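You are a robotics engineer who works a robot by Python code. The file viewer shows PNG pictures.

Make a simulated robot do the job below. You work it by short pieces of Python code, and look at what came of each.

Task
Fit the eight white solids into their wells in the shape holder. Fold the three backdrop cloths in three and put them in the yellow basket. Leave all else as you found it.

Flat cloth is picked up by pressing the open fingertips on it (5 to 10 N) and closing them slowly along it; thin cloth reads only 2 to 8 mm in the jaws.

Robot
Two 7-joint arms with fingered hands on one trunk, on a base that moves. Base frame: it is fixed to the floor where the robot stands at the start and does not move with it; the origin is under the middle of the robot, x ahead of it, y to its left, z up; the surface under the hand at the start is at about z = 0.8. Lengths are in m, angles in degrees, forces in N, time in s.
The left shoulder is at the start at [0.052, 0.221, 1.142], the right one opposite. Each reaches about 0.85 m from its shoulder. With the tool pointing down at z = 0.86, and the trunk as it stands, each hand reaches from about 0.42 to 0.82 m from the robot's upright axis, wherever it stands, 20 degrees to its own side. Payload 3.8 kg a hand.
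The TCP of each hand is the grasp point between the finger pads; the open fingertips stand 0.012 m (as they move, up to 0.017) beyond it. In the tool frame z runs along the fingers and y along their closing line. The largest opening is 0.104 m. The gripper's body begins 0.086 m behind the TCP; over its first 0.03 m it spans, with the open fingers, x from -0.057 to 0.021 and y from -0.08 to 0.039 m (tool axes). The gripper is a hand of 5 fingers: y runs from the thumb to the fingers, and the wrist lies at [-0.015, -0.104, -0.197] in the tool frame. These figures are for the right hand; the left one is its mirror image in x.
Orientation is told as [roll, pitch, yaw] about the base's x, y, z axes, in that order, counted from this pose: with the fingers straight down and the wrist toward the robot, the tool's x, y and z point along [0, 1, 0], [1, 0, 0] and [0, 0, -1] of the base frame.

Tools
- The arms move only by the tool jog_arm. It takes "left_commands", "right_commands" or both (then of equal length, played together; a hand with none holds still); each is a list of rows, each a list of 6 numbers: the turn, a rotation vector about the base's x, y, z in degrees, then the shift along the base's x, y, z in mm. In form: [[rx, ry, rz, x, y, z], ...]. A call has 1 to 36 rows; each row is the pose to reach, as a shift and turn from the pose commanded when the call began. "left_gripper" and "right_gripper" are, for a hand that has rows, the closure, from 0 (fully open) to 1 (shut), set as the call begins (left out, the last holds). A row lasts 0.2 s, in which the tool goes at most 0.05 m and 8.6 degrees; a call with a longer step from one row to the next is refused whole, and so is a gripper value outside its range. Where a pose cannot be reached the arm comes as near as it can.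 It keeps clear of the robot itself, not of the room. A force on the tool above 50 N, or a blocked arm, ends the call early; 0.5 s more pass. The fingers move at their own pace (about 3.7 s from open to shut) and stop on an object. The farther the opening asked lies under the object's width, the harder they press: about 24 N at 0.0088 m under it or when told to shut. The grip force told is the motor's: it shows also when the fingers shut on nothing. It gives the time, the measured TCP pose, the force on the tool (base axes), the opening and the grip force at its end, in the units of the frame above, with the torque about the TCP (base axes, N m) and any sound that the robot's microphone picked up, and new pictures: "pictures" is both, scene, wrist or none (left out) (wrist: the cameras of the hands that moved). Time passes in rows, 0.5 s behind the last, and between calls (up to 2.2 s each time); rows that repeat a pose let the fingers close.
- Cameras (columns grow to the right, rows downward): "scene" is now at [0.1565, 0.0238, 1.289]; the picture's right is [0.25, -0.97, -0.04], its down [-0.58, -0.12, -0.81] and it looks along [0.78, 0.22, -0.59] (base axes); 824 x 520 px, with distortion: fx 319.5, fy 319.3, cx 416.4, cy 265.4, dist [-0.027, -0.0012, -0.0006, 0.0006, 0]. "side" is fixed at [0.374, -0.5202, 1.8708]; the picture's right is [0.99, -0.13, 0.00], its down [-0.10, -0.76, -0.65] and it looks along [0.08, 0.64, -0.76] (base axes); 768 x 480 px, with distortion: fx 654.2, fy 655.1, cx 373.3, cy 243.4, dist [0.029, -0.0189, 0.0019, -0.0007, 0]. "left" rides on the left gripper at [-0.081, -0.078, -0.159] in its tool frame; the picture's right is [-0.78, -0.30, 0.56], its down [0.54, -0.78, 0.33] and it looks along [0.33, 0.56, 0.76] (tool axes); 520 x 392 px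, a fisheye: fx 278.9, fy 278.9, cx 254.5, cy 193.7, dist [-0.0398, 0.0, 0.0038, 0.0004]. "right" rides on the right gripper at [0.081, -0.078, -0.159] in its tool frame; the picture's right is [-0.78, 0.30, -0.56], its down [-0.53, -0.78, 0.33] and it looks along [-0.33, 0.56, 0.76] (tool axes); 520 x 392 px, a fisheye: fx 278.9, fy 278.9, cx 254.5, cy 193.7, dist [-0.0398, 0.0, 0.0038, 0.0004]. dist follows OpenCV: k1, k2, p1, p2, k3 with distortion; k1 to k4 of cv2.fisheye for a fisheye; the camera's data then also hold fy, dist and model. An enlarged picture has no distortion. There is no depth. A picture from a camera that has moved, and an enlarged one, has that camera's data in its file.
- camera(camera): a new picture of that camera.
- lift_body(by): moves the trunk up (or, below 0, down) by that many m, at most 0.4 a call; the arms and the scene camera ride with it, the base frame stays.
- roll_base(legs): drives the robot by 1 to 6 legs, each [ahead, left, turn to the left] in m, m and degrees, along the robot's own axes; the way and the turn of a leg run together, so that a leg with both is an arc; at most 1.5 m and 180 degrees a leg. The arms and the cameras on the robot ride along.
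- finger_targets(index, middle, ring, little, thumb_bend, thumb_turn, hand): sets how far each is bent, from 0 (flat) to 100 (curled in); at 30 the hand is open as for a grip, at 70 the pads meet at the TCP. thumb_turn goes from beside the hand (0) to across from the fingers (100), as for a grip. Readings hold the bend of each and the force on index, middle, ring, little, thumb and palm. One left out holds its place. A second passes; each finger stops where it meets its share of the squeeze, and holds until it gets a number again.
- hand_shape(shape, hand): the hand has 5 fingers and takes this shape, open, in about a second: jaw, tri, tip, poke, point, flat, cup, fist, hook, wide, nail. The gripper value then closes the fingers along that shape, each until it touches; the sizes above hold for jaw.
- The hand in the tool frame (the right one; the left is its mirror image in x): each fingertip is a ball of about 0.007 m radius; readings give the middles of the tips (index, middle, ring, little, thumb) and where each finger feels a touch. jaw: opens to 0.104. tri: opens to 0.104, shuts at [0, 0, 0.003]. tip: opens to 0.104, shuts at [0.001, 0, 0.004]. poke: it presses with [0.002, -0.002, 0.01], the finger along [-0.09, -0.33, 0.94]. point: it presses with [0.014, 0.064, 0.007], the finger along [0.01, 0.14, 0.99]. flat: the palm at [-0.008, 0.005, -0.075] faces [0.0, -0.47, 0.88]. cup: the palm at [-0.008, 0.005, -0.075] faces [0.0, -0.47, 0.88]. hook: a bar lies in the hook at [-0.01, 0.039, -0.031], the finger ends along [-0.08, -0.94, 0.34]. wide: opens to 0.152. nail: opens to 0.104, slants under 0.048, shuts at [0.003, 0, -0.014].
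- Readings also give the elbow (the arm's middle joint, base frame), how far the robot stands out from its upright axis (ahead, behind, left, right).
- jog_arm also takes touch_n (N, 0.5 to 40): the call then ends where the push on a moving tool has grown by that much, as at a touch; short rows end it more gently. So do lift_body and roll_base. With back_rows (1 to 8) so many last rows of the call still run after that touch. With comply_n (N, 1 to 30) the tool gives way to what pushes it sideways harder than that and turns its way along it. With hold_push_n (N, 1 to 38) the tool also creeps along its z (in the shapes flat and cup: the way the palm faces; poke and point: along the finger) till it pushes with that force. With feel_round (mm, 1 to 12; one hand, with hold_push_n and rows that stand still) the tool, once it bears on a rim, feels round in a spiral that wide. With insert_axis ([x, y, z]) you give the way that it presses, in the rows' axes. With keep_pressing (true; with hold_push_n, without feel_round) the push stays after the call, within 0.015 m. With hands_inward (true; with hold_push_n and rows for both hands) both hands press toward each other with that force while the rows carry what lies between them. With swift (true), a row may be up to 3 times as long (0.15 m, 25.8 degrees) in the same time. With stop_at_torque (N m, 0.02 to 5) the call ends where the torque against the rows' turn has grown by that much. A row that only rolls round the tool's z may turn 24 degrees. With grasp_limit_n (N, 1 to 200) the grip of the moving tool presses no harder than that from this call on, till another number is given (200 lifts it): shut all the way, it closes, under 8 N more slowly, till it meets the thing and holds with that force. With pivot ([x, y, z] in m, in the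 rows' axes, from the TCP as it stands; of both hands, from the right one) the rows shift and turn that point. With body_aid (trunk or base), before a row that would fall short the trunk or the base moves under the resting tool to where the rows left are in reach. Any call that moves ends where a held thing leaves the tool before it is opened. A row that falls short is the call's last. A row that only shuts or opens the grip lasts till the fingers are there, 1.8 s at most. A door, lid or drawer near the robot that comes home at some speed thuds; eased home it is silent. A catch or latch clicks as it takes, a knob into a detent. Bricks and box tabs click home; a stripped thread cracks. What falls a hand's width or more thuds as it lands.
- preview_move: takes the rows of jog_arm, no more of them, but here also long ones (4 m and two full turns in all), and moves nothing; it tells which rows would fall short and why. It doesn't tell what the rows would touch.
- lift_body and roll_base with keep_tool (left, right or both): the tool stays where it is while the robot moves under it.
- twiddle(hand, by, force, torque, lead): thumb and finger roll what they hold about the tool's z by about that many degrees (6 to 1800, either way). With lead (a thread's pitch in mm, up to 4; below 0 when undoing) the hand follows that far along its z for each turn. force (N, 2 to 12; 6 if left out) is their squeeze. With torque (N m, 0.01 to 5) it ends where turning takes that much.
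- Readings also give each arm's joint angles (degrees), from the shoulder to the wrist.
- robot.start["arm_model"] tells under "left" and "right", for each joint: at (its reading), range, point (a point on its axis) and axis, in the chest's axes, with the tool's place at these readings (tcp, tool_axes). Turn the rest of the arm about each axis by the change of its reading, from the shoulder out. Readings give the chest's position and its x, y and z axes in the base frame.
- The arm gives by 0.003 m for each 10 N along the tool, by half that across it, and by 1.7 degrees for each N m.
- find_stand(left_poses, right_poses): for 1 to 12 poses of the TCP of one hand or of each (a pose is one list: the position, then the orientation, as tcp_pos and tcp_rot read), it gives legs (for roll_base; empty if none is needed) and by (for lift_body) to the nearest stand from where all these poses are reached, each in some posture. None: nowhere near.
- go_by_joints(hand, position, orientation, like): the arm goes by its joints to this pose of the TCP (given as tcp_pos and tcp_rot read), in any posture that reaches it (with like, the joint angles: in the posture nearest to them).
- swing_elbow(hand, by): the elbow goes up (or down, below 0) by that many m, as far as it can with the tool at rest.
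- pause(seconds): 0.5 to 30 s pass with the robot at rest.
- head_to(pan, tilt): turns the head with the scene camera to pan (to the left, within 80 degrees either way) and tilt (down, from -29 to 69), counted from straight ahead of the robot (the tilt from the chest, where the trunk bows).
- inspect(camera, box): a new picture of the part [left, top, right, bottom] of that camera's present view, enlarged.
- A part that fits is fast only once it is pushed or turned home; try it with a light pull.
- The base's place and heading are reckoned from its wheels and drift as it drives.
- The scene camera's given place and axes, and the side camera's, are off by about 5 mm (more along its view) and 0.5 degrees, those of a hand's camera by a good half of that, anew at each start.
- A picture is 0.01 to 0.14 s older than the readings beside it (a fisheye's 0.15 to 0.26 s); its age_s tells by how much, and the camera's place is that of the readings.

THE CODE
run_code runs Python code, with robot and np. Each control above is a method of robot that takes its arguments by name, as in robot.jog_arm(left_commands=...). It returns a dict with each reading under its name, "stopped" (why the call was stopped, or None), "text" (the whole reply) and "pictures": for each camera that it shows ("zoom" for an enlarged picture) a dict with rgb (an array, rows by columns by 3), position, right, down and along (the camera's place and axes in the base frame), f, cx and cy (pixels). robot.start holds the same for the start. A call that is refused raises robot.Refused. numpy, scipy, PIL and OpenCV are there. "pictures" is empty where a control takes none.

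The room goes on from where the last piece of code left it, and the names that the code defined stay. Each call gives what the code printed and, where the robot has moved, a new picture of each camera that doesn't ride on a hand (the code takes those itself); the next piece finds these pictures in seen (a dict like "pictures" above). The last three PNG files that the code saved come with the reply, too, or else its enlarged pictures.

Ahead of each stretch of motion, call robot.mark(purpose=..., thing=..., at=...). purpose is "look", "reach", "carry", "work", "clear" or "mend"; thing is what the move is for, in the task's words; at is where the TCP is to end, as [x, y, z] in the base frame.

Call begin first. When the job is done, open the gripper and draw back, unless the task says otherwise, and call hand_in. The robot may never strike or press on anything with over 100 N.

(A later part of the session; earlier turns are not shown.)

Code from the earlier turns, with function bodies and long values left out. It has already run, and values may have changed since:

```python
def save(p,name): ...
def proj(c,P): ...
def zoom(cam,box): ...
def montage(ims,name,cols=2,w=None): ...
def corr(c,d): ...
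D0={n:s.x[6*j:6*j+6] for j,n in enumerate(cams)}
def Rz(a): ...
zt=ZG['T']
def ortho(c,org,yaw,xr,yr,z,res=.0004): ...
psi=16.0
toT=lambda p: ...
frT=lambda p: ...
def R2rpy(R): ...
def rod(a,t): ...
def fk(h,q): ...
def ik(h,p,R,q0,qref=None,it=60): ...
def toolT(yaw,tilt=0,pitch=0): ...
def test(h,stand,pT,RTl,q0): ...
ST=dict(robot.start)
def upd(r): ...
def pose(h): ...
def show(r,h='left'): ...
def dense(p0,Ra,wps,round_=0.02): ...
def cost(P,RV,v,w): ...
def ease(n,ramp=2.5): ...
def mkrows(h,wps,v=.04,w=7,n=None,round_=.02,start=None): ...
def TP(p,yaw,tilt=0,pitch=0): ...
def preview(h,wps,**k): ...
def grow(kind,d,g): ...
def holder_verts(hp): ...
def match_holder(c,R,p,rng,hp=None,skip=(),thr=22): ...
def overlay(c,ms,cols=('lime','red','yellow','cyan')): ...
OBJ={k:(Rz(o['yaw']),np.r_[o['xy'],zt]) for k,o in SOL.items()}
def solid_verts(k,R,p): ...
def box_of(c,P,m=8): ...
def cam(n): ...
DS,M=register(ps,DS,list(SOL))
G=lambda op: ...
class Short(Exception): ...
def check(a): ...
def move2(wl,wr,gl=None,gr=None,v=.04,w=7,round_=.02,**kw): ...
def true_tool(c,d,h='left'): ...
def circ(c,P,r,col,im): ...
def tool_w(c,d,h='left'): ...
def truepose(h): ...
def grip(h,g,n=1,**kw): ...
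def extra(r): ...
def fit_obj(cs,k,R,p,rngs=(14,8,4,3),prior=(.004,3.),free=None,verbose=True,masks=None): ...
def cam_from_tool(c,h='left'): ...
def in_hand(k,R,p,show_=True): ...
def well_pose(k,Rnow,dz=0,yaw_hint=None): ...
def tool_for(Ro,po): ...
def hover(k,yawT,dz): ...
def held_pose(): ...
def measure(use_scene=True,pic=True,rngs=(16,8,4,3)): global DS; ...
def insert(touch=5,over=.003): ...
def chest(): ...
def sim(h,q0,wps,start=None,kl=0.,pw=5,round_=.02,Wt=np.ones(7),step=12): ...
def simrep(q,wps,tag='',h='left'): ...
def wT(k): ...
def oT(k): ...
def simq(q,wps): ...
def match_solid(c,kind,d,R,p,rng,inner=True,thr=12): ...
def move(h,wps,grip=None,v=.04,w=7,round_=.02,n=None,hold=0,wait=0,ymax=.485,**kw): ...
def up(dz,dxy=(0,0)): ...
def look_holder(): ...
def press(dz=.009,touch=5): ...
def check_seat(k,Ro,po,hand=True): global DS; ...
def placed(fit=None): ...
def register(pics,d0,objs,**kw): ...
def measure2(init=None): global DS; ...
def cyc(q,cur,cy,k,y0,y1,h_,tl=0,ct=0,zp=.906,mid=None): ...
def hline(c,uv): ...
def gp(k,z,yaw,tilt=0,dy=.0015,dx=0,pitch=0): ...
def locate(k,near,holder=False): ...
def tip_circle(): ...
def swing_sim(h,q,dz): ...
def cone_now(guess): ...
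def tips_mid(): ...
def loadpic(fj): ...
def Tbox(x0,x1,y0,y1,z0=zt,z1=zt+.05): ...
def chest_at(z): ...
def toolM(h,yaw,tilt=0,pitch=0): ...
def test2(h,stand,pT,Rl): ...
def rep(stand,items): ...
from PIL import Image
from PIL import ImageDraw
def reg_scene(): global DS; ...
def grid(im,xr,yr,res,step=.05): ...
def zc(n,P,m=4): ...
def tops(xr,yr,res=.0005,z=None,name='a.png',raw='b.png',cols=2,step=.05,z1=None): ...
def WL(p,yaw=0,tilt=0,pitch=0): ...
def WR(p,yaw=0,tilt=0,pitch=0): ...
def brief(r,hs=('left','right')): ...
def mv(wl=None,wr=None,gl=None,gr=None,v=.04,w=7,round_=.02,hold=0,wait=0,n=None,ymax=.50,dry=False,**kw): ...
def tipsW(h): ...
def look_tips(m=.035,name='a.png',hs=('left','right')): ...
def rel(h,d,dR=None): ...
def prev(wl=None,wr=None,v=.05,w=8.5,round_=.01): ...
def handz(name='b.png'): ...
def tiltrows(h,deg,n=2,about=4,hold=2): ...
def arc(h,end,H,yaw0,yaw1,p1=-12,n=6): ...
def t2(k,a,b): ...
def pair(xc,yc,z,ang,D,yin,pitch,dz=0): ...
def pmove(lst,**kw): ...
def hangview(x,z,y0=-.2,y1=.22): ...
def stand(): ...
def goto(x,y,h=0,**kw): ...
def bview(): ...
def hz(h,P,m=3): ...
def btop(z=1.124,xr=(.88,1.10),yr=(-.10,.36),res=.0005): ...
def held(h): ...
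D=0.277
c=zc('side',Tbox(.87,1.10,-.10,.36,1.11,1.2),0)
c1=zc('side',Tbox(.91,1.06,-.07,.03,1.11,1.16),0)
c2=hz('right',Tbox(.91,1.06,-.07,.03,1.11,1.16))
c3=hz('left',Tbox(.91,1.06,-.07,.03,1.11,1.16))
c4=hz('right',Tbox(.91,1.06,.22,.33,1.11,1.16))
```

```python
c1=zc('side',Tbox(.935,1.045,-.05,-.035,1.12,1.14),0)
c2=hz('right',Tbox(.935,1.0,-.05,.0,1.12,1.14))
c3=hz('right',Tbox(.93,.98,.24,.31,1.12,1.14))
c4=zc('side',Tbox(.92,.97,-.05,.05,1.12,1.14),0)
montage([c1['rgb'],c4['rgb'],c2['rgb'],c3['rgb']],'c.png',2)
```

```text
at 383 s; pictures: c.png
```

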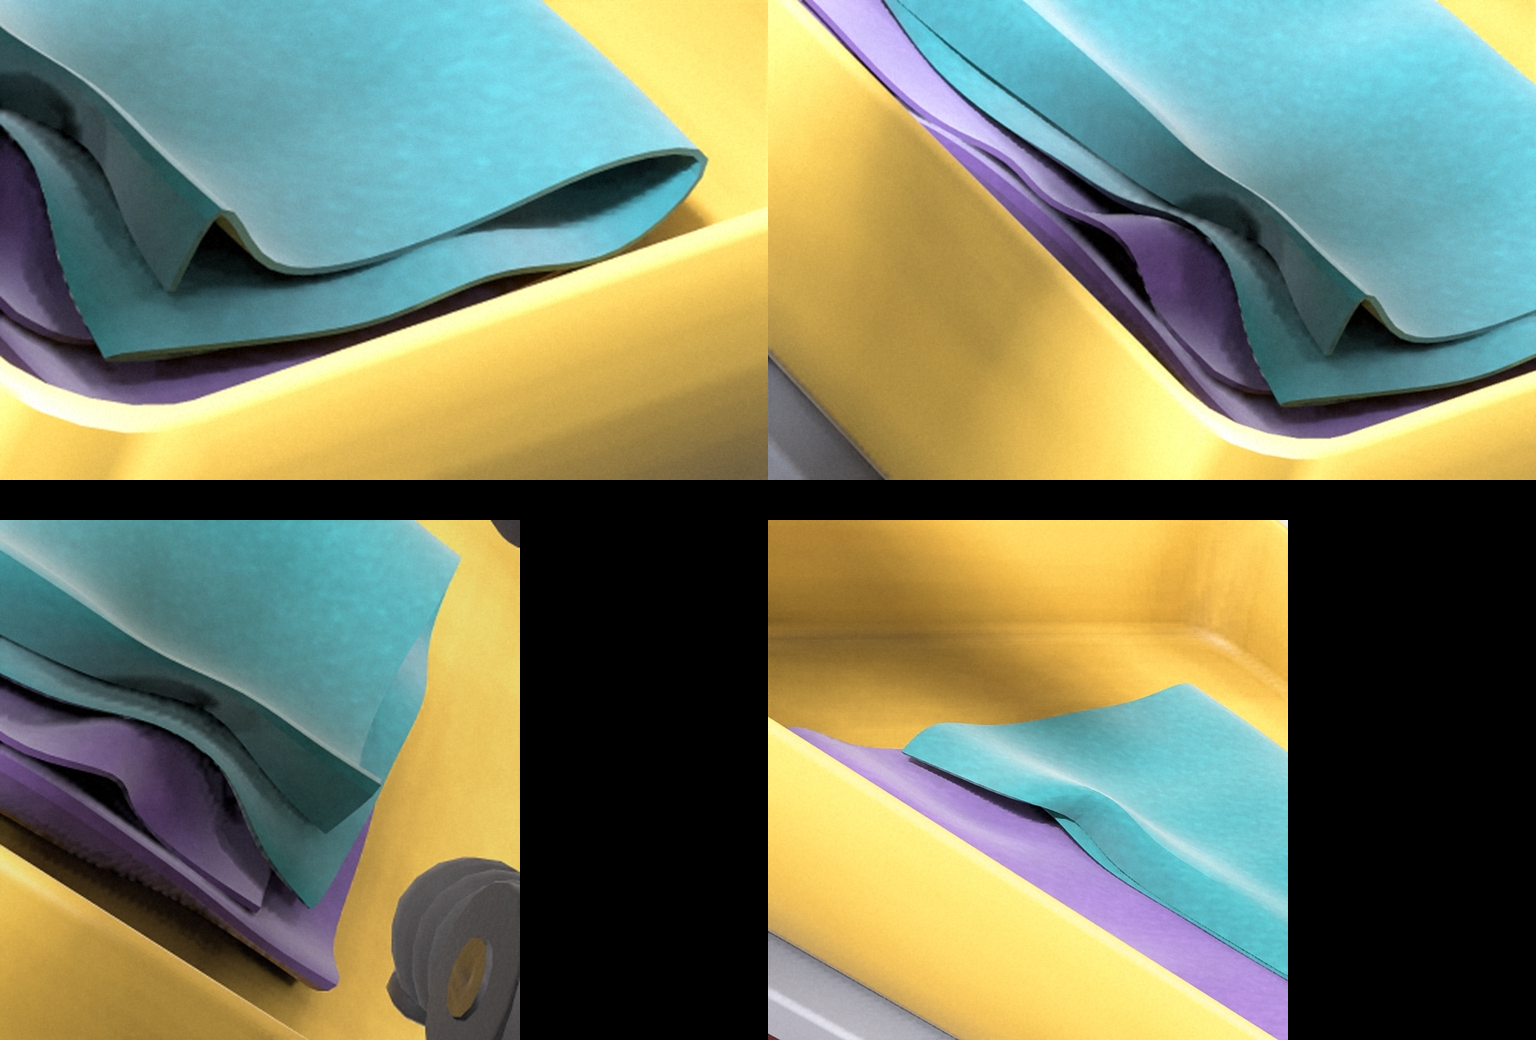

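```python
print([k for k in ST.keys()])
print(ST.get('robot stands out'), stand())
print({k:v for k,v in OBJ.items()})
```

```text
['stopped', 'text', 'time', 'left_tcp_pos', 'left_tcp_rot', 'left_ft_force', 'left_wrist_torque', 'left_opening', 'left_grasp_force', 'left_shape', 'left_bend', 'left_finger forces', 'left_fingertips', 'left_joint angles', 'left_elbow', 'right_tcp_pos', 'right_tcp_rot', 'right_ft_force', 'right_wrist_torque', 'right_opening', 'right_grasp_force', 'right_shape', 'right_bend', 'right_finger forces', 'right_fingertips', 'right_joint angles', 'right_elbow', 'trunk travel left (down, up)', 'robot x, y, heading', 'stands out', 'chest position', 'chest axes', 'head pan, tilt', 'pictures', 'arm_model', 'left hand out of reach, approached as far as the arm can', "left joints allow a turn about the tool's z of", "right joints allow a turn about the tool's z of", 'left_mean force', 'left_touch', 'right_mean force', 'stopped in row 10 (left hand)', 'stopped in row 8 (left hand)', 'stopped in row 5 (left hand)', 'stopped in row 9 (left hand)', 'stopped in row 6 (left hand)', 'right_touch']
None [0.2032 0.0999 0.6   ]
{'tri': (array([[-0.9707, -0.2402,  0.    ],
       [ 0.2402, -0.9707,  0.    ],
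       [ 0.    ,  0.    ,  1.    ]]), array([0.5394, 0.6824, 0.8133])), 'pent': (array([[-0.7891, -0.6143,  0.    ],
       [ 0.6143, -0.7891,  0.    ],
       [ 0.    ,  0.    ,  1.    ]]), array([0.586 , 0.521 , 0.8133])), 'hex': (array([[-0.7205, -0.6934,  0.    ],
       [ 0.6934, -0.7205,  0.    ],
       [ 0.    ,  0.    ,  1.    ]]), array([0.6434, 0.625 , 0.8133])), 'cube': (array([[ 0.9608, -0.2773,  0.    ],
       [ 0.2773,  0.9608,  0.    ],
       [ 0.    ,  0.    ,  1.    ]]), array([0.5627, 0.6017, 0.8133])), 'pyr': (array([[ 0.9608, -0.2773,  0.    ],
       [ 0.2773,  0.9608,  0.    ],
       [ 0.    ,  0.    ,  1.    ]]), array([0.6667, 0.5443, 0.8133])), 'box': (array([[ 0.2773,  0.9608,  0.    ],
       [-0.9608,  0.2773, -0.    ],
       [-0.    ,  0.    ,  1.    ]]), array([0.6093, 0.4403, 0.8133])), 'cone': (array([[ 0.9898,  0.1423,  0.    ],
       [-0.1423,  0.9898, -0.    ],
       [-0.    ,  0.    ,  1.    ]]), array([0.6201, 0.7057, 0.8133])), 'cyl': (array([[ 0.5864, -0.81  ,  0.    ],
       [ 0.81  ,  0.5864,  0.    ],
       [ 0.    ,  0.    ,  1.    ]]), array([0.69  , 0.4636, 0.8133]))}
at 383 s; pictures: none, as the robot has not moved
```

```python
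print(ST['stands out'], ST['chest position'], ST['trunk travel left (down, up)'])
cz=ST['chest position'][2]
for st in ([0.203,0.10,0.6,cz],[0.203,0.0,0.6,cz],[0.203,-0.03,0.6,cz],[0.203,0.10,0.6,cz-0.06]):
    rep(st,[('L0','left',(0.885,0.335,0.818),(0,0,0)),('L-20','left',(0.885,0.335,0.818),(-20,0,0)),('L+10','left',(0.885,0.335,0.818),(10,0,0)),
        ('Lend0','left',(0.885,0.05,0.83),(-20,0,0)),('Lend1','left',(0.885,-0.03,0.83),(-25,0,0)),('Lend2','left',(0.88,-0.13,0.83),(-30,0,0)),('Lend2p','left',(0.88,-0.15,0.83),(-30,0,15)),
        ('R','right',(0.875,0.325,0.818),(-36,0,0)),('Rp','right',(0.88,0.33,0.818),(-40,0,20))])
```

```text
[0.72, 0.36, 0.42, 0.37] [0.1842, 0.1545, 1.1468] [-0.219, 0.237]
[0.203, 0.1, 0.6, 1.1468]
  L0         left  [ 49.  11. -11.  70.  13. -71.   6.] err 0.0000 elbow [0.46 0.38 0.94]
  L-20       left  [ 52.  14. -10.  64.  29. -70. -18.] err 0.0000 elbow [0.47 0.39 0.95]
  L+10       left  [ 49.  10. -12.  70.   5. -73.  18.] err 0.0000 elbow [0.46 0.37 0.94]
  Lend0      left  [ 68.  -6. -45.  46.  25. -61.  17.] err 0.0000 elbow [0.51 0.27 1.01]
  Lend1      left  [ 82. -20. -63.  18.  46. -48.  14.] err 0.0067 elbow [0.51 0.2  1.08]
  Lend2      left  [ 79. -17. -67.  23.  40. -48.  22.] err 0.1263 elbow [0.51 0.21 1.06]
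  Lend2p     left  [ 75. -22. -62.  21.  24. -34.  28.] err 0.0820 elbow [0.5  0.19 1.05]
  R          right [ 78. -17. -67.  23.  46. -46.  12.] err 0.1035 elbow [ 0.51 -0.01  1.06]
  Rp         right [ 75. -22. -58.  14.  49. -21.  -5.] err 0.0485 elbow [0.5  0.01 1.05]
[0.203, 0.0, 0.6, 1.1468]
  L0         left  [ 50.  16.  -0.  64.  17. -70.  -8.] err 0.0000 elbow [0.46 0.3  0.95]
  L-20       left  [ 55.  19.  -1.  55.  33. -71. -32.] err 0.0000 elbow [0.47 0.32 0.97]
  L+10       left  [ 49.  14.  -1.  66.   9. -70.   4.] err 0.0000 elbow [0.46 0.29 0.95]
  Lend0      left  [ 59.   4. -32.  61.  24. -67.   6.] err 0.0000 elbow [0.49 0.23 0.97]
  Lend1      left  [ 66.  -3. -42.  49.  28. -62.   8.] err 0.0000 elbow [0.51 0.19 1.  ]
  Lend2      left  [ 83. -22. -60.  13.  49. -46.   4.] err 0.0022 elbow [0.51 0.09 1.08]
  Lend2p     left  [ 67. -10. -56.  45.  25. -41.  21.] err 0.0000 elbow [0.5  0.15 1.01]
  R          right [ 72. -22. -42.  25.  14. -47.  17.] err 0.1788 elbow [ 0.5  -0.09  1.04]
  Rp         right [ 73. -20. -61.  18.  22. -25.  24.] err 0.1946 elbow [ 0.5  -0.1   1.04]
[0.203, -0.03, 0.6, 1.1468]
  L0         left  [ 52.  17.   2.  61.  18. -69. -12.] err 0.0000 elbow [0.46 0.28 0.96]
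  L-20       left  [ 57.  20.   2.  50.  34. -70. -36.] err 0.0000 elbow [0.48 0.3  0.98]
  L+10       left  [ 50.  15.   2.  63.  10. -69.   0.] err 0.0000 elbow [0.46 0.27 0.95]
  Lend0      left  [ 57.   6. -28.  64.  24. -68.   2.] err 0.0000 elbow [0.49 0.21 0.97]
  Lend1      left  [ 63.   0. -38.  54.  27. -64.   5.] err 0.0000 elbow [0.5  0.18 0.99]
  Lend2      left  [ 74. -13. -48.  32.  34. -54.   6.] err 0.0001 elbow [0.52 0.11 1.04]
  Lend2p     left  [ 63.  -5. -52.  53.  24. -44.  17.] err 0.0000 elbow [0.5  0.15 0.99]
  R          right [ 78. -22. -38.  10.  11. -42.  18.] err 0.2889 elbow [ 0.51 -0.12  1.07]
  Rp         right [ 71. -20. -46.  18.   8. -27.  22.] err 0.2447 elbow [ 0.5  -0.13  1.04]
[0.203, 0.1, 0.6, 1.0868]
  L0         left  [ 54.  14. -11.  80.  15. -82.   8.] err 0.0000 elbow [0.48 0.39 0.88]
  L-20       left  [ 56.  17. -11.  75.  31. -80. -13.] err 0.0000 elbow [0.49 0.41 0.9 ]
  L+10       left  [ 53.  11. -12.  80.   6. -84.  18.] err 0.0000 elbow [0.48 0.38 0.88]
  Lend0      left  [ 73.  -2. -46.  59.  27. -72.  21.] err 0.0000 elbow [0.54 0.29 0.96]
  Lend1      left  [ 83. -13. -55.  39.  36. -62.  20.] err 0.0000 elbow [0.54 0.23 1.  ]
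  Lend2      left  [ 88. -22. -44.  19.  27. -56.  15.] err 0.1198 elbow [0.53 0.2  1.03]
  Lend2p     left  [ 89. -22. -77.  22.  44. -38.  30.] err 0.0765 elbow [0.53 0.19 1.02]
  R          right [ 86. -22. -50.  22.  36. -55.   9.] err 0.0612 elbow [0.53 0.01 1.02]
  Rp         right [ 77. -14. -62.  42.  36. -36.  16.] err 0.0000 elbow [ 0.53 -0.02  0.97]
at 383 s; pictures: none, as the robot has not moved
```

```python
for cz_ in (1.147,1.10,1.06,1.03,1.0,0.97):
    Rc,pc=chest_at(cz_); print(cz_, pc.round(3), np.degrees(np.arcsin(-Rc[2,0])).round(1))
    rep([0.203,0.10,0.6,cz_],[('R36','right',(0.872,0.325,0.818),(-36,0,0)),('R25','right',(0.872,0.328,0.818),(-25,0,0)),('R45','right',(0.872,0.325,0.818),(-45,0,0)),('Rend','right',(0.875,-0.165,0.836),(0,0,0)),('L','left',(0.76,0.15,0.82),(10,0,0))])
```

```text
1.147 [0.013 0.    1.147] 8.5
[0.203, 0.1, 0.6, 1.147]
  R36        right [ 78. -17. -69.  24.  47. -46.  13.] err 0.0901 elbow [ 0.51 -0.01  1.06]
  R25        right [ 78. -18. -69.  24.  37. -49.  30.] err 0.0912 elbow [ 0.51 -0.    1.06]
  R45        right [ 78. -16. -66.  23.  53. -46.  -2.] err 0.0945 elbow [ 0.52 -0.01  1.06]
  Rend       right [ 46.  14.  -6.  75.  14. -75.   3.] err 0.0000 elbow [ 0.46 -0.19  0.94]
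  L          left  [ 36.   4. -34.  97.  -7. -90.  42.] err 0.0000 elbow [0.41 0.33 0.89]
1.1 [0.027 0.    1.1  ] 11.3
[0.203, 0.1, 0.6, 1.1]
  R36        right [ 85. -22. -44.  18.  31. -53.   6.] err 0.0916 elbow [0.53 0.01 1.04]
  R25        right [ 89. -22. -49.   8.  29. -50.  20.] err 0.1693 elbow [0.53 0.01 1.06]
  R45        right [ 82. -22. -48.  25.  40. -53.  -4.] err 0.0421 elbow [0.53 0.01 1.03]
  Rend       right [ 51.  16.  -6.  82.  16. -83.   4.] err 0.0000 elbow [ 0.47 -0.2   0.89]
  L          left  [ 41.   3. -32. 103.  -7. -99.  39.] err 0.0000 elbow [0.43 0.32 0.85]
1.06 [0.039 0.    1.06 ] 13.7
[0.203, 0.1, 0.6, 1.06]
  R36        right [ 98. -22. -57.   5.  51. -51.   3.] err 0.1552 elbow [0.54 0.01 1.04]
  R25        right [103. -22. -58.   3.  50. -49.  13.] err 0.1881 elbow [0.54 0.02 1.06]
  R45        right [ 94. -22. -50.  14.  49. -53.  -7.] err 0.0900 elbow [0.54 0.01 1.03]
  Rend       right [ 55.  18.  -7.  87.  18. -89.   6.] err 0.0000 elbow [ 0.49 -0.21  0.86]
  L          left  [  45.    1.  -31.  107.   -7. -106.   37.] err 0.0000 elbow [0.45 0.31 0.82]
1.03 [0.049 0.    1.03 ] 15.6
[0.203, 0.1, 0.6, 1.03]
  R36        right [101. -22. -70.  17.  62. -56.  10.] err 0.0732 elbow [0.55 0.02 1.01]
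  R25        right [100. -22. -68.  19.  51. -59.  25.] err 0.0928 elbow [0.55 0.02 1.01]
  R45        right [100. -22. -57.  14.  58. -56.  -6.] err 0.0869 elbow [0.55 0.01 1.01]
  Rend       right [ 59.  20.  -8.  90.  20. -94.   8.] err 0.0000 elbow [ 0.51 -0.21  0.84]
  L          left  [  50.   -1.  -30.  110.   -7. -111.   35.] err 0.0000 elbow [0.47 0.3  0.79]
1.0 [0.058 0.    1.   ] 17.4
[0.203, 0.1, 0.6, 1.0]
  R36        right [105. -22. -71.  24.  63. -60.  13.] err 0.0307 elbow [0.56 0.02 0.99]
  R25        right [106. -22. -74.  24.  58. -62.  28.] err 0.0566 elbow [0.56 0.02 0.99]
  R45        right [106. -22. -68.  19.  69. -59.  -1.] err 0.0460 elbow [0.56 0.02 0.99]
  Rend       right [ 64.  22.  -9.  92.  23. -98.  10.] err 0.0000 elbow [ 0.52 -0.22  0.82]
  L          left  [  94.   31.  -72.  111.   46. -100.   79.] err 0.0000 elbow [0.56 0.45 0.94]
0.97 [0.067 0.    0.97 ] 19.2
[0.203, 0.1, 0.6, 0.97]
  R36        right [109. -22. -70.  30.  63. -64.  16.] err 0.0005 elbow [0.57 0.02 0.97]
  R25        right [111. -22. -74.  28.  59. -66.  30.] err 0.0315 elbow [0.57 0.02 0.97]
  R45        right [110. -22. -68.  25.  69. -63.   2.] err 0.0103 elbow [0.57 0.02 0.97]
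  Rend       right [  70.   25.  -11.   93.   27. -101.   12.] err 0.0000 elbow [ 0.54 -0.24  0.81]
  L          left  [107.  32. -77. 112.  55. -99.  83.] err 0.0000 elbow [0.57 0.46 0.95]
at 383 s; pictures: none, as the robot has not moved
```

```python
c1=zoom('side',[150,280,470,480]); c2=zoom('scene',[150,420,824,520]); 
montage([c1['rgb'],c2['rgb']],'a.png',1)
montage([cam('left')['rgb'],cam('right')['rgb']],'b.png')
print(toT(np.array(ST['chest position'])))
```

```text
[0.2197 0.0977 1.1468]
at 383 s; pictures: a.png, b.png
```

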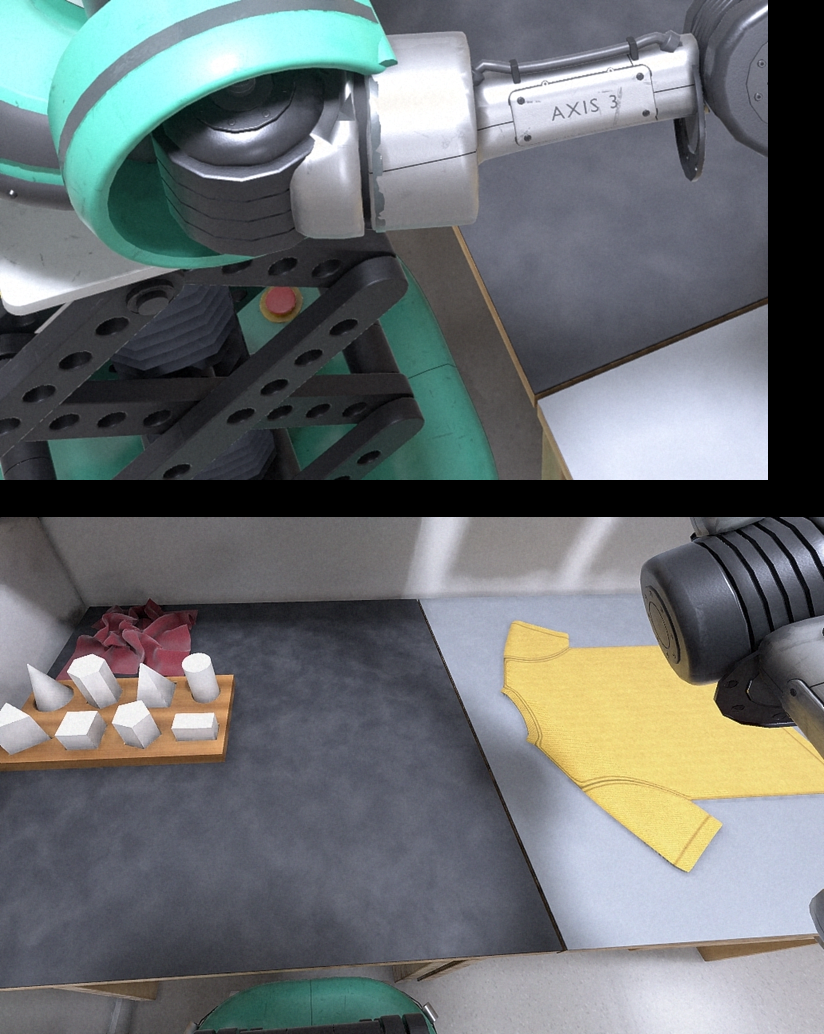

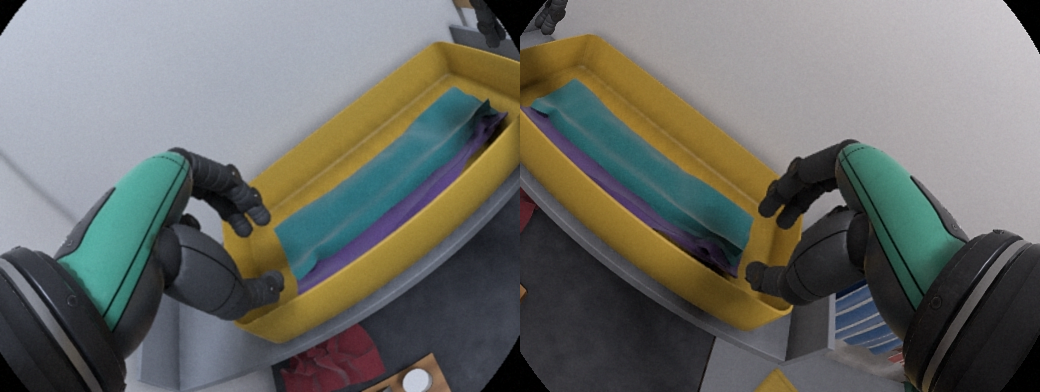

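```python
cS=corr(cam('scene'),DS); cD=corr(cam('side'),D0['side'])
z1=corr(zoom('scene',[440,470,600,520]),DS); z2=corr(zoom('side',[300,340,440,480]),D0['side'])
def drawlines(c,im,lines):
    im=Image.fromarray(im); d=ImageDraw.Draw(im)
    for P,col in lines:
        uv=proj(c,np.array([frT(p) for p in P])); d.line([tuple(a) for a in uv],fill=col)
    return im
L=[]
for x,col in ((0.40,'red'),(0.45,'lime'),(0.50,'blue')):
    L.append(([(x,y,0) for y in np.linspace(-.35,.3,20)],col))
for y,col in ((-0.1,'yellow'),(-0.2,'magenta')):
    L.append(([(x,y,0) for x in np.linspace(.3,.6,20)],col))
montage([drawlines(z1,z1['rgb'],L),drawlines(z2,z2['rgb'],L)],'a.png',2)
```

```text
at 383 s; pictures: a.png
```

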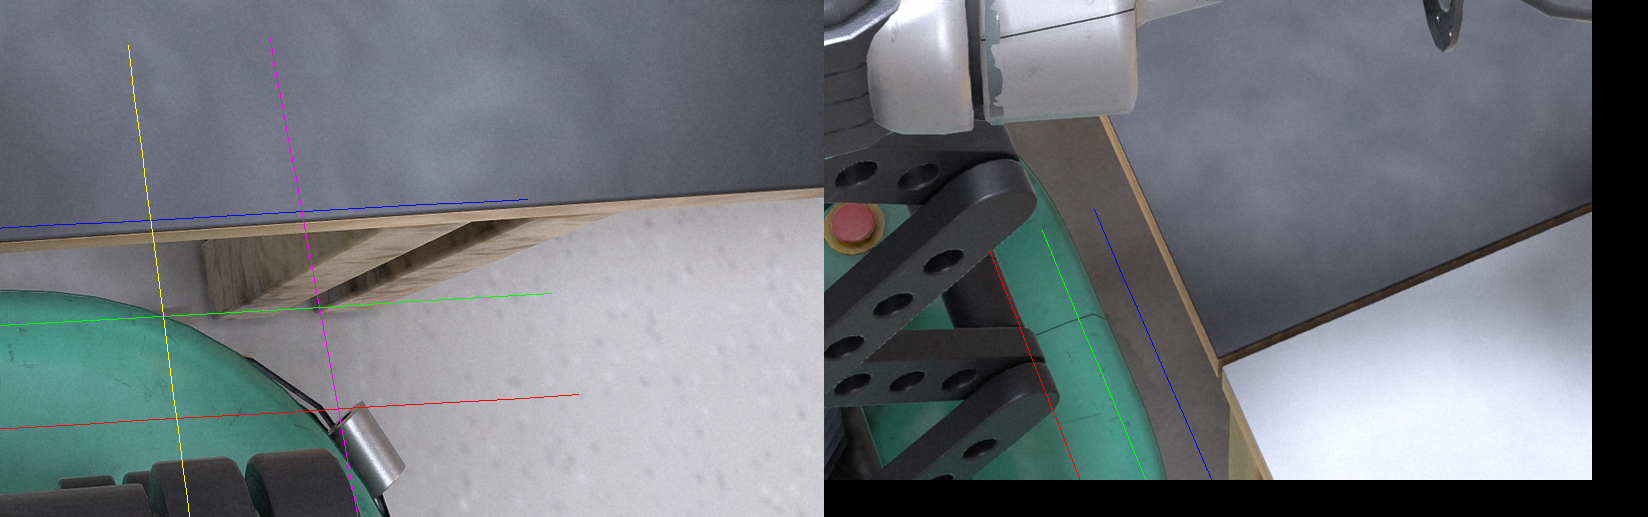

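```python
q0=ST['left_joint angles']
def Lpath(y1,y2,y3):
    return [WL((0.785,y1,1.24),-8,0,16),WL((0.78,y2,1.10),-12,0,6),WL((0.79,y3,0.97),-18,0,0),WL((0.868,0.27,0.915),-20,0,-1),WL((0.888,0.337,0.875),-20,0,-1),WL((0.888,0.337,0.835),-20,0,-1)]
for ys in ((.268,.27,.27),(.23,.2,.21),(.2,.15,.18)):
    o=sim('left',q0,Lpath(*ys),kl=3,pw=3); E=np.array([e for _,e in o]); print(ys,'max y',E[:,1].max().round(3),'end',E[-1].round(2),o[-1][0].round(0))
wl=Lpath(.2,.15,.18)
o=sim('left',q0,wl+[WL((0.888,0.337,0.818),-20,0,-1),WL((0.897,0.25,0.818),-20,0,-1),WL((0.89,0.025,0.818),-20,0,-1)],kl=3,pw=3)
for q,e in o[::max(1,len(o)//14)]+[o[-1]]: print(q.round(0),e.round(3))
print(prev(wl+[WL((0.888,0.337,0.818),-20,0,-1),WL((0.897,0.25,0.818),-20,0,-1),WL((0.89,0.025,0.818),-20,0,-1)]))
```

```text
(0.268, 0.27, 0.27) max y 0.526 end [0.48 0.48 1.04] [ 71.  37. -60.  65.  64. -55.   1.]
(0.23, 0.2, 0.21) max y 0.494 end [0.48 0.48 1.04] [ 72.  38. -62.  65.  66. -55.   1.]
(0.2, 0.15, 0.18) max y 0.485 end [0.48 0.48 1.04] [ 72.  38. -63.  65.  66. -54.   2.]
[ 99.  29. -43.  81.  47. -86.  27.] [0.521 0.444 1.167]
[100.  29. -46.  89.  50. -93.  34.] [0.52  0.446 1.168]
[100.  30. -49.  95.  53. -96.  41.] [0.52  0.447 1.167]
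[ 97.  31. -54.  98.  55. -94.  44.] [0.52  0.449 1.152]
[ 94.  31. -59.  99.  56. -91.  46.] [0.52  0.449 1.137]
[ 90.  33. -62. 100.  56. -85.  45.] [0.514 0.459 1.118]
[ 86.  36. -65. 100.  57. -80.  41.] [0.503 0.472 1.098]
[ 82.  38. -67.  96.  58. -73.  35.] [0.495 0.481 1.084]
[ 81.  39. -66.  87.  60. -68.  25.] [0.491 0.484 1.078]
[ 79.  39. -65.  76.  64. -63.  14.] [0.491 0.482 1.071]
[ 76.  39. -63.  69.  67. -59.   5.] [0.485 0.485 1.061]
[ 72.  37. -63.  64.  66. -54.   2.] [0.484 0.476 1.042]
[ 72.  31. -64.  63.  61. -53.   7.] [0.497 0.449 1.034]
[ 73.  24. -65.  61.  55. -54.  13.] [0.511 0.416 1.032]
[ 74.  17. -66.  58.  51. -55.  19.] [0.522 0.38  1.031]
[ 75.   8. -67.  51.  47. -56.  23.] [0.53  0.335 1.035]
[ 77.  -3. -68.  40.  45. -54.  24.] [0.531 0.278 1.046]
[ 78.  -7. -68.  35.  45. -53.  24.] [0.53  0.258 1.051]
every row is in reach
left fingertips at the last pose, as now bent (base frame): [[0.874, 0.257, 0.815], [0.875, 0.274, 0.815], [0.847, 0.293, 0.874], [0.847, 0.304, 0.881], [0.827, 0.269, 0.816]]
at 383 s; pictures: scene, side
```

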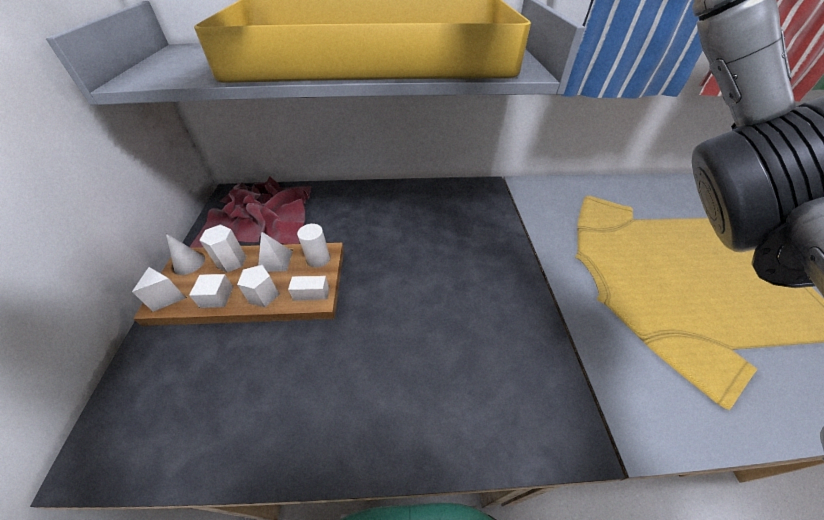

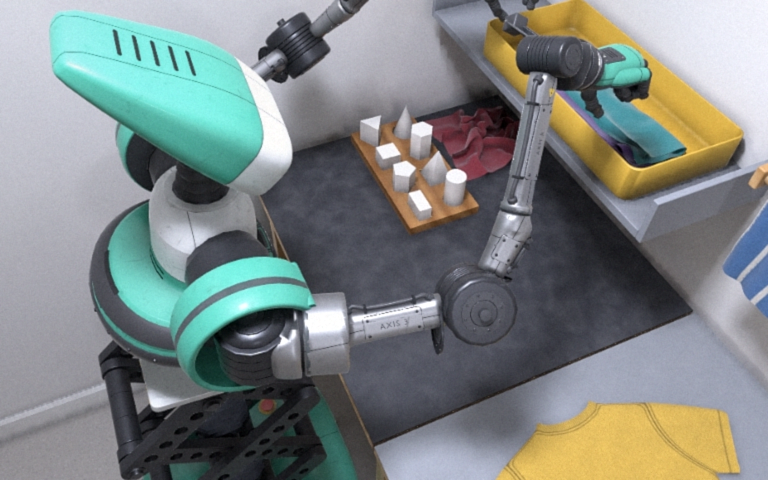

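```python
YL=-12
wl=[WL((0.785,.22,1.24),-7,0,16),WL((0.78,.185,1.10),-9,0,6),WL((0.795,.20,0.965),YL,0,0),WL((0.84,0.235,0.93),YL,0,-1)]
rest=[WL((0.875,0.28,0.91),YL,0,-1),WL((0.888,0.337,0.87),YL,0,-1),WL((0.888,0.337,0.818),YL,0,-1),WL((0.897,0.25,0.818),YL,0,-1),WL((0.885,0.025,0.818),YL,0,-1)]
o=sim('left',q0,wl+rest,kl=3,pw=3); E=np.array([e for _,e in o]); print('max y',E[:,1].max().round(3),o[-1][0].round(0)); t=prev(wl+rest); print(t[:40])
if E[:,1].max()<.495 and 'fall short' not in t:
    robot.mark(purpose='reach',thing='red backdrop cloth, near right corner',at=frT([0.888,0.337,0.818]).tolist())
    r=mv(wl,gl=G(.028),v=.035,w=6,round_=.03)
    P=Tbox(.83,.96,.27,.42,zt,zt+.02); c=hz('left',P)
    montage([grid(ortho(c,[0,0],psi,(.82,.98),(.24,.44),zt+.002,.0003),(.82,.98),(.24,.44),.0003,.02),c['rgb']],'a.png',2)
```

```text
max y 0.485 [ 77.  -7. -69.  39.  39. -57.  36.]
every row is in reach
left fingertips at
t 386.8 stop None
  l T [0.8399 0.2355 0.9292] rpy [  0.   1. -12.] F [-0.1  0.2  0. ] op 0.0281 grip 0.0 ff [0.1, 0.0, 0.0, 0.1, 0.0, 0.0] q [ 71  33 -53  87  47 -76  28] elb [0.49 0.46 1.04]
at 387 s; pictures: scene, side, a.png
```

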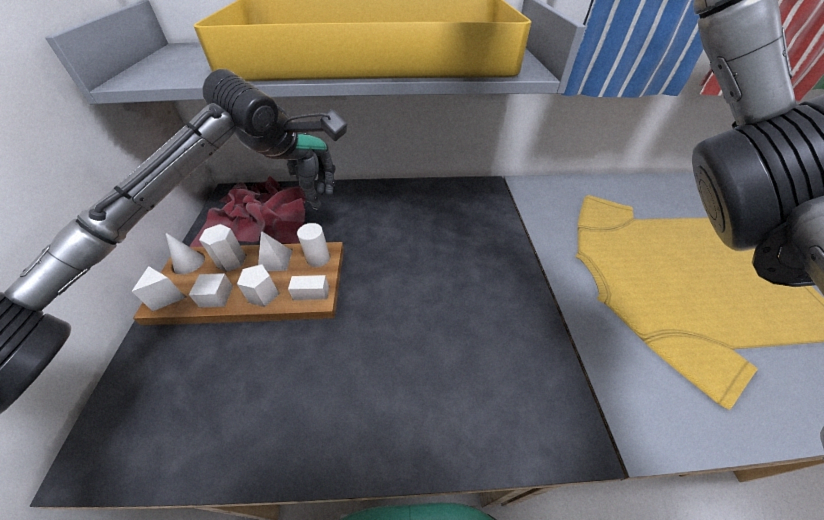

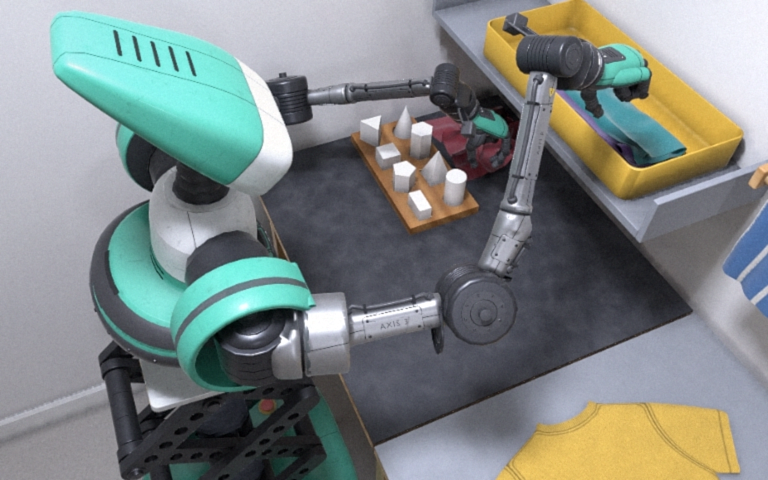

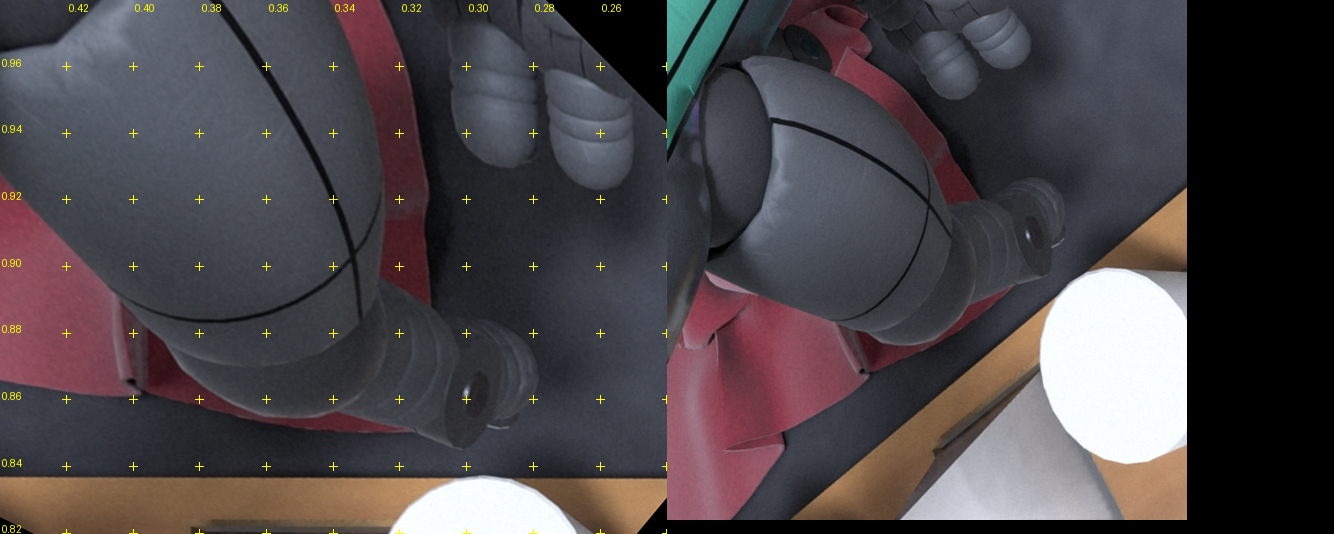

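```python
r=mv([WL((0.875,0.285,0.91),YL,0,-1),WL((0.887,0.337,0.87),YL,0,-1),WL((0.887,0.337,zt+.018),YL,0,-1)],v=.025,w=5,round_=.02,hold=1)
print(np.array([toT(t) for t in tipsW('left')]).round(4))
look_tips(.05,hs=('left',)); save(cam('left'),'b.png')
```

```text
t 389.2 stop None
  l T [0.887  0.337  0.8194] rpy [ -0.   1. -12.] F [-0.3  0.2  0.2] op 0.0281 grip 0.0 ff [0.0, 0.0, 0.1, 0.0, 0.1, 0.0] q [ 65  34 -52  67  51 -58  11] elb [0.48 0.47 1.01]
[[0.9051 0.3244 0.8149]
 [0.909  0.3417 0.815 ]
 [0.8654 0.3416 0.8167]]
at 389 s; pictures: scene, side, a.png, b.png
```

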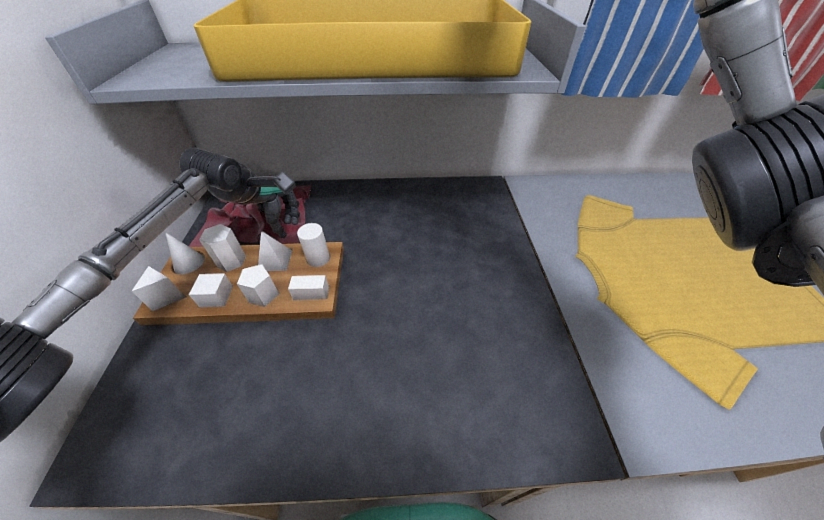

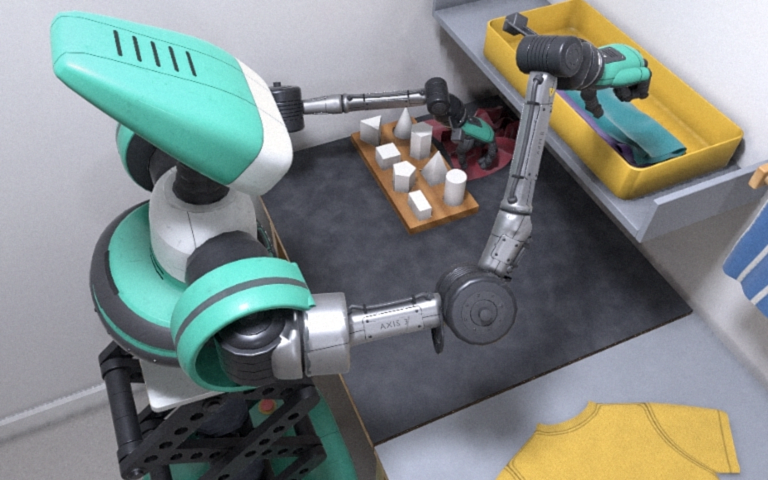

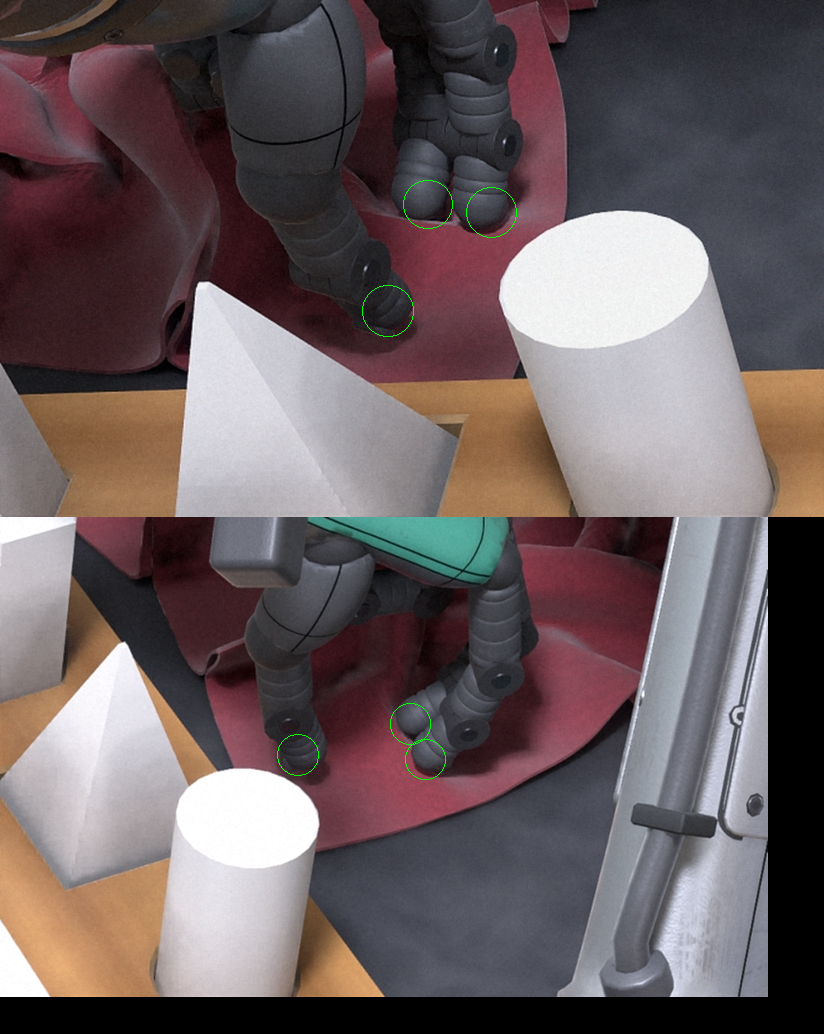

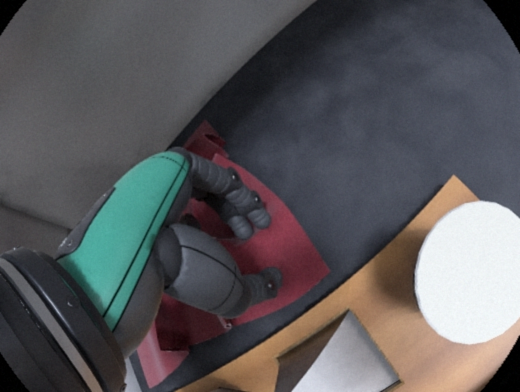

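```python
robot.mark(purpose='carry',thing='red backdrop cloth, slid out from behind the shape holder',at=frT([0.885,0.025,0.815]).tolist())
r=mv([rel('left',[0.011,-0.10,0])],v=.014,wait=4,hold_push_n=5)
cs=tops((.80,1.10),(.14,.58),res=.0005); save(cam('left'),'c.png')
```

```text
t 392.6 stop None
  l T [0.8984 0.2367 0.8133] rpy [ -0.   1. -12.] F [-0.8  1.5  5. ] op 0.0283 grip 0.0 ff [0.0, 0.0, 0.0, 0.0, 0.0, 0.0] q [ 67  22 -55  62  42 -59  20] elb [0.5  0.41 1.01]
at 393 s; pictures: scene, side, a.png, b.png, c.png
```

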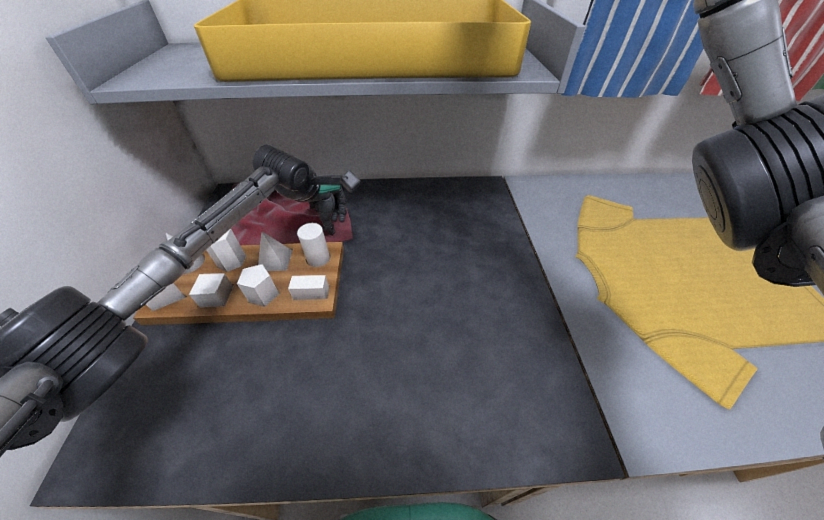

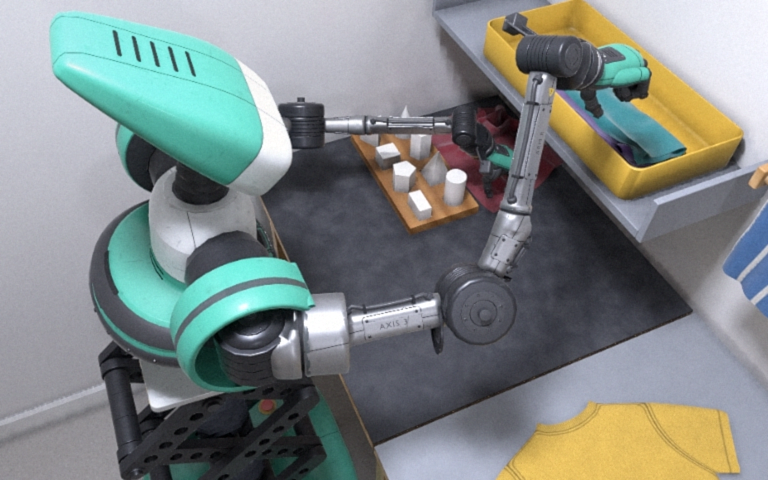

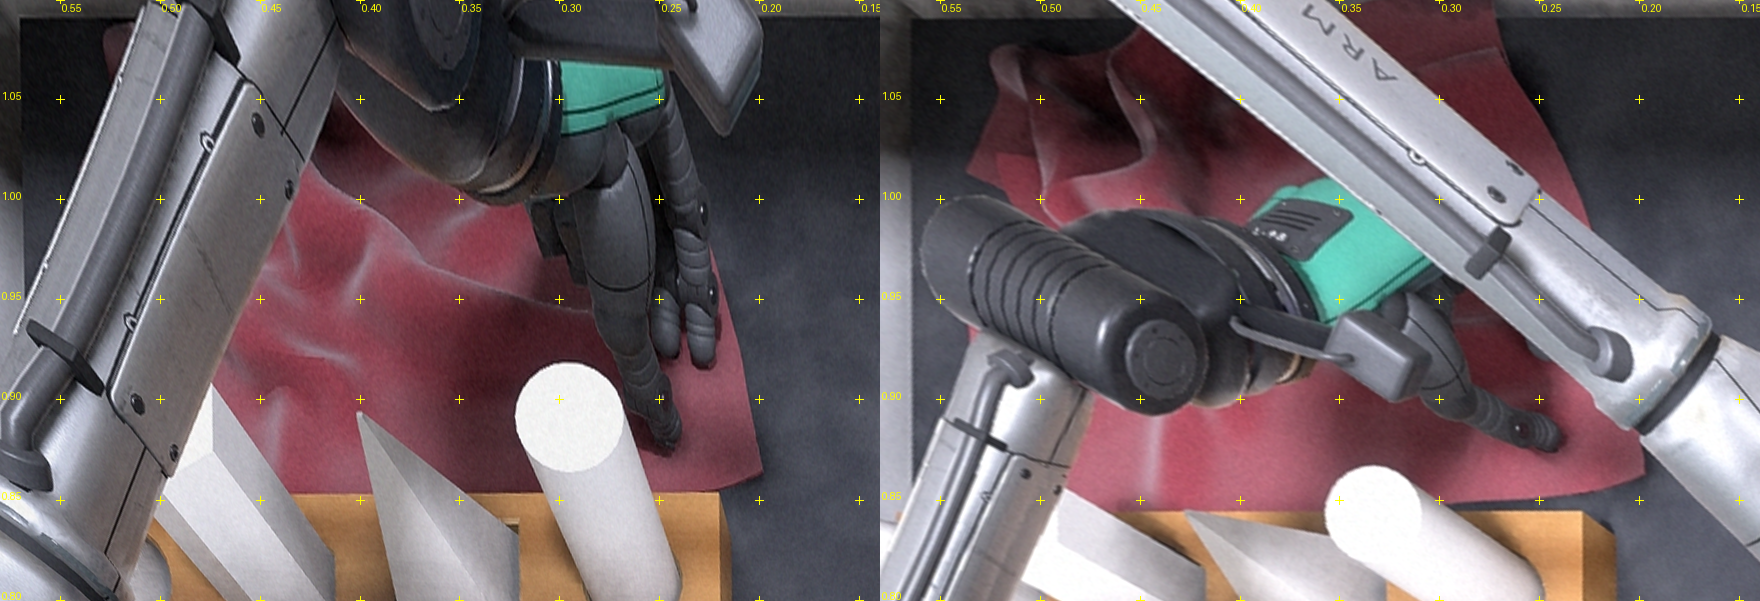

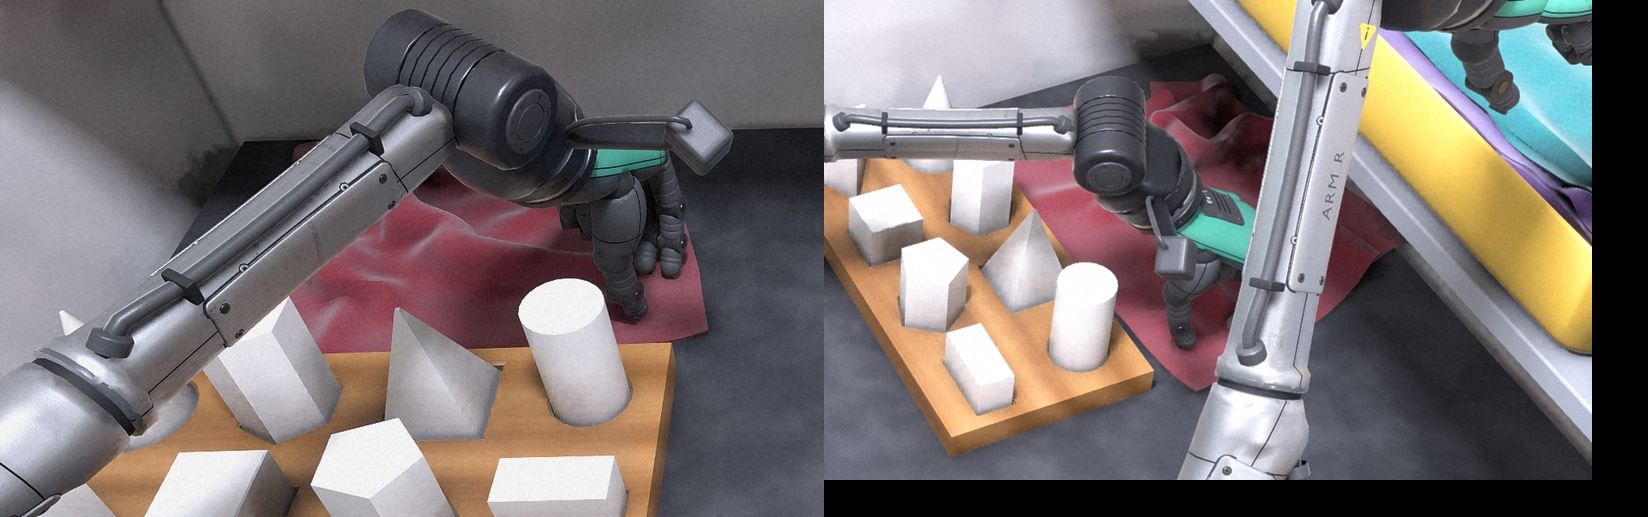

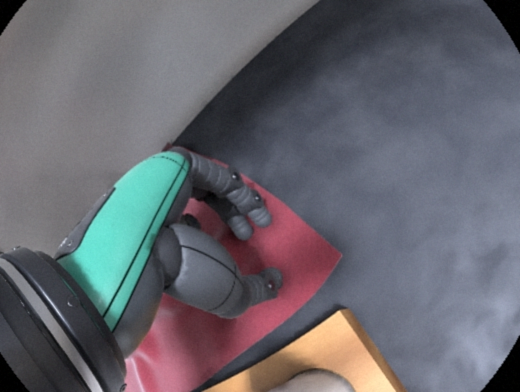

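```python
r=mv([rel('left',[0.0,-0.10,0]),rel('left',[-0.008,-0.215,0])],v=.018,hold_push_n=5)
cs=tops((.70,1.10),(-.08,.52),res=.0007); save(cam('left'),'c.png')
```

```text
t 396.1 stop None
  l T [0.8902 0.0208 0.8143] rpy [ -0.   1. -12.] F [-0.3  1.4  4.7] op 0.029 grip 0.0 ff [0.0, 0.0, 0.0, 0.0, 0.0, 0.1] q [ 76 -12 -59  32  30 -55  32] elb [0.52 0.24 1.04]
at 396 s; pictures: scene, side, a.png, b.png, c.png
```

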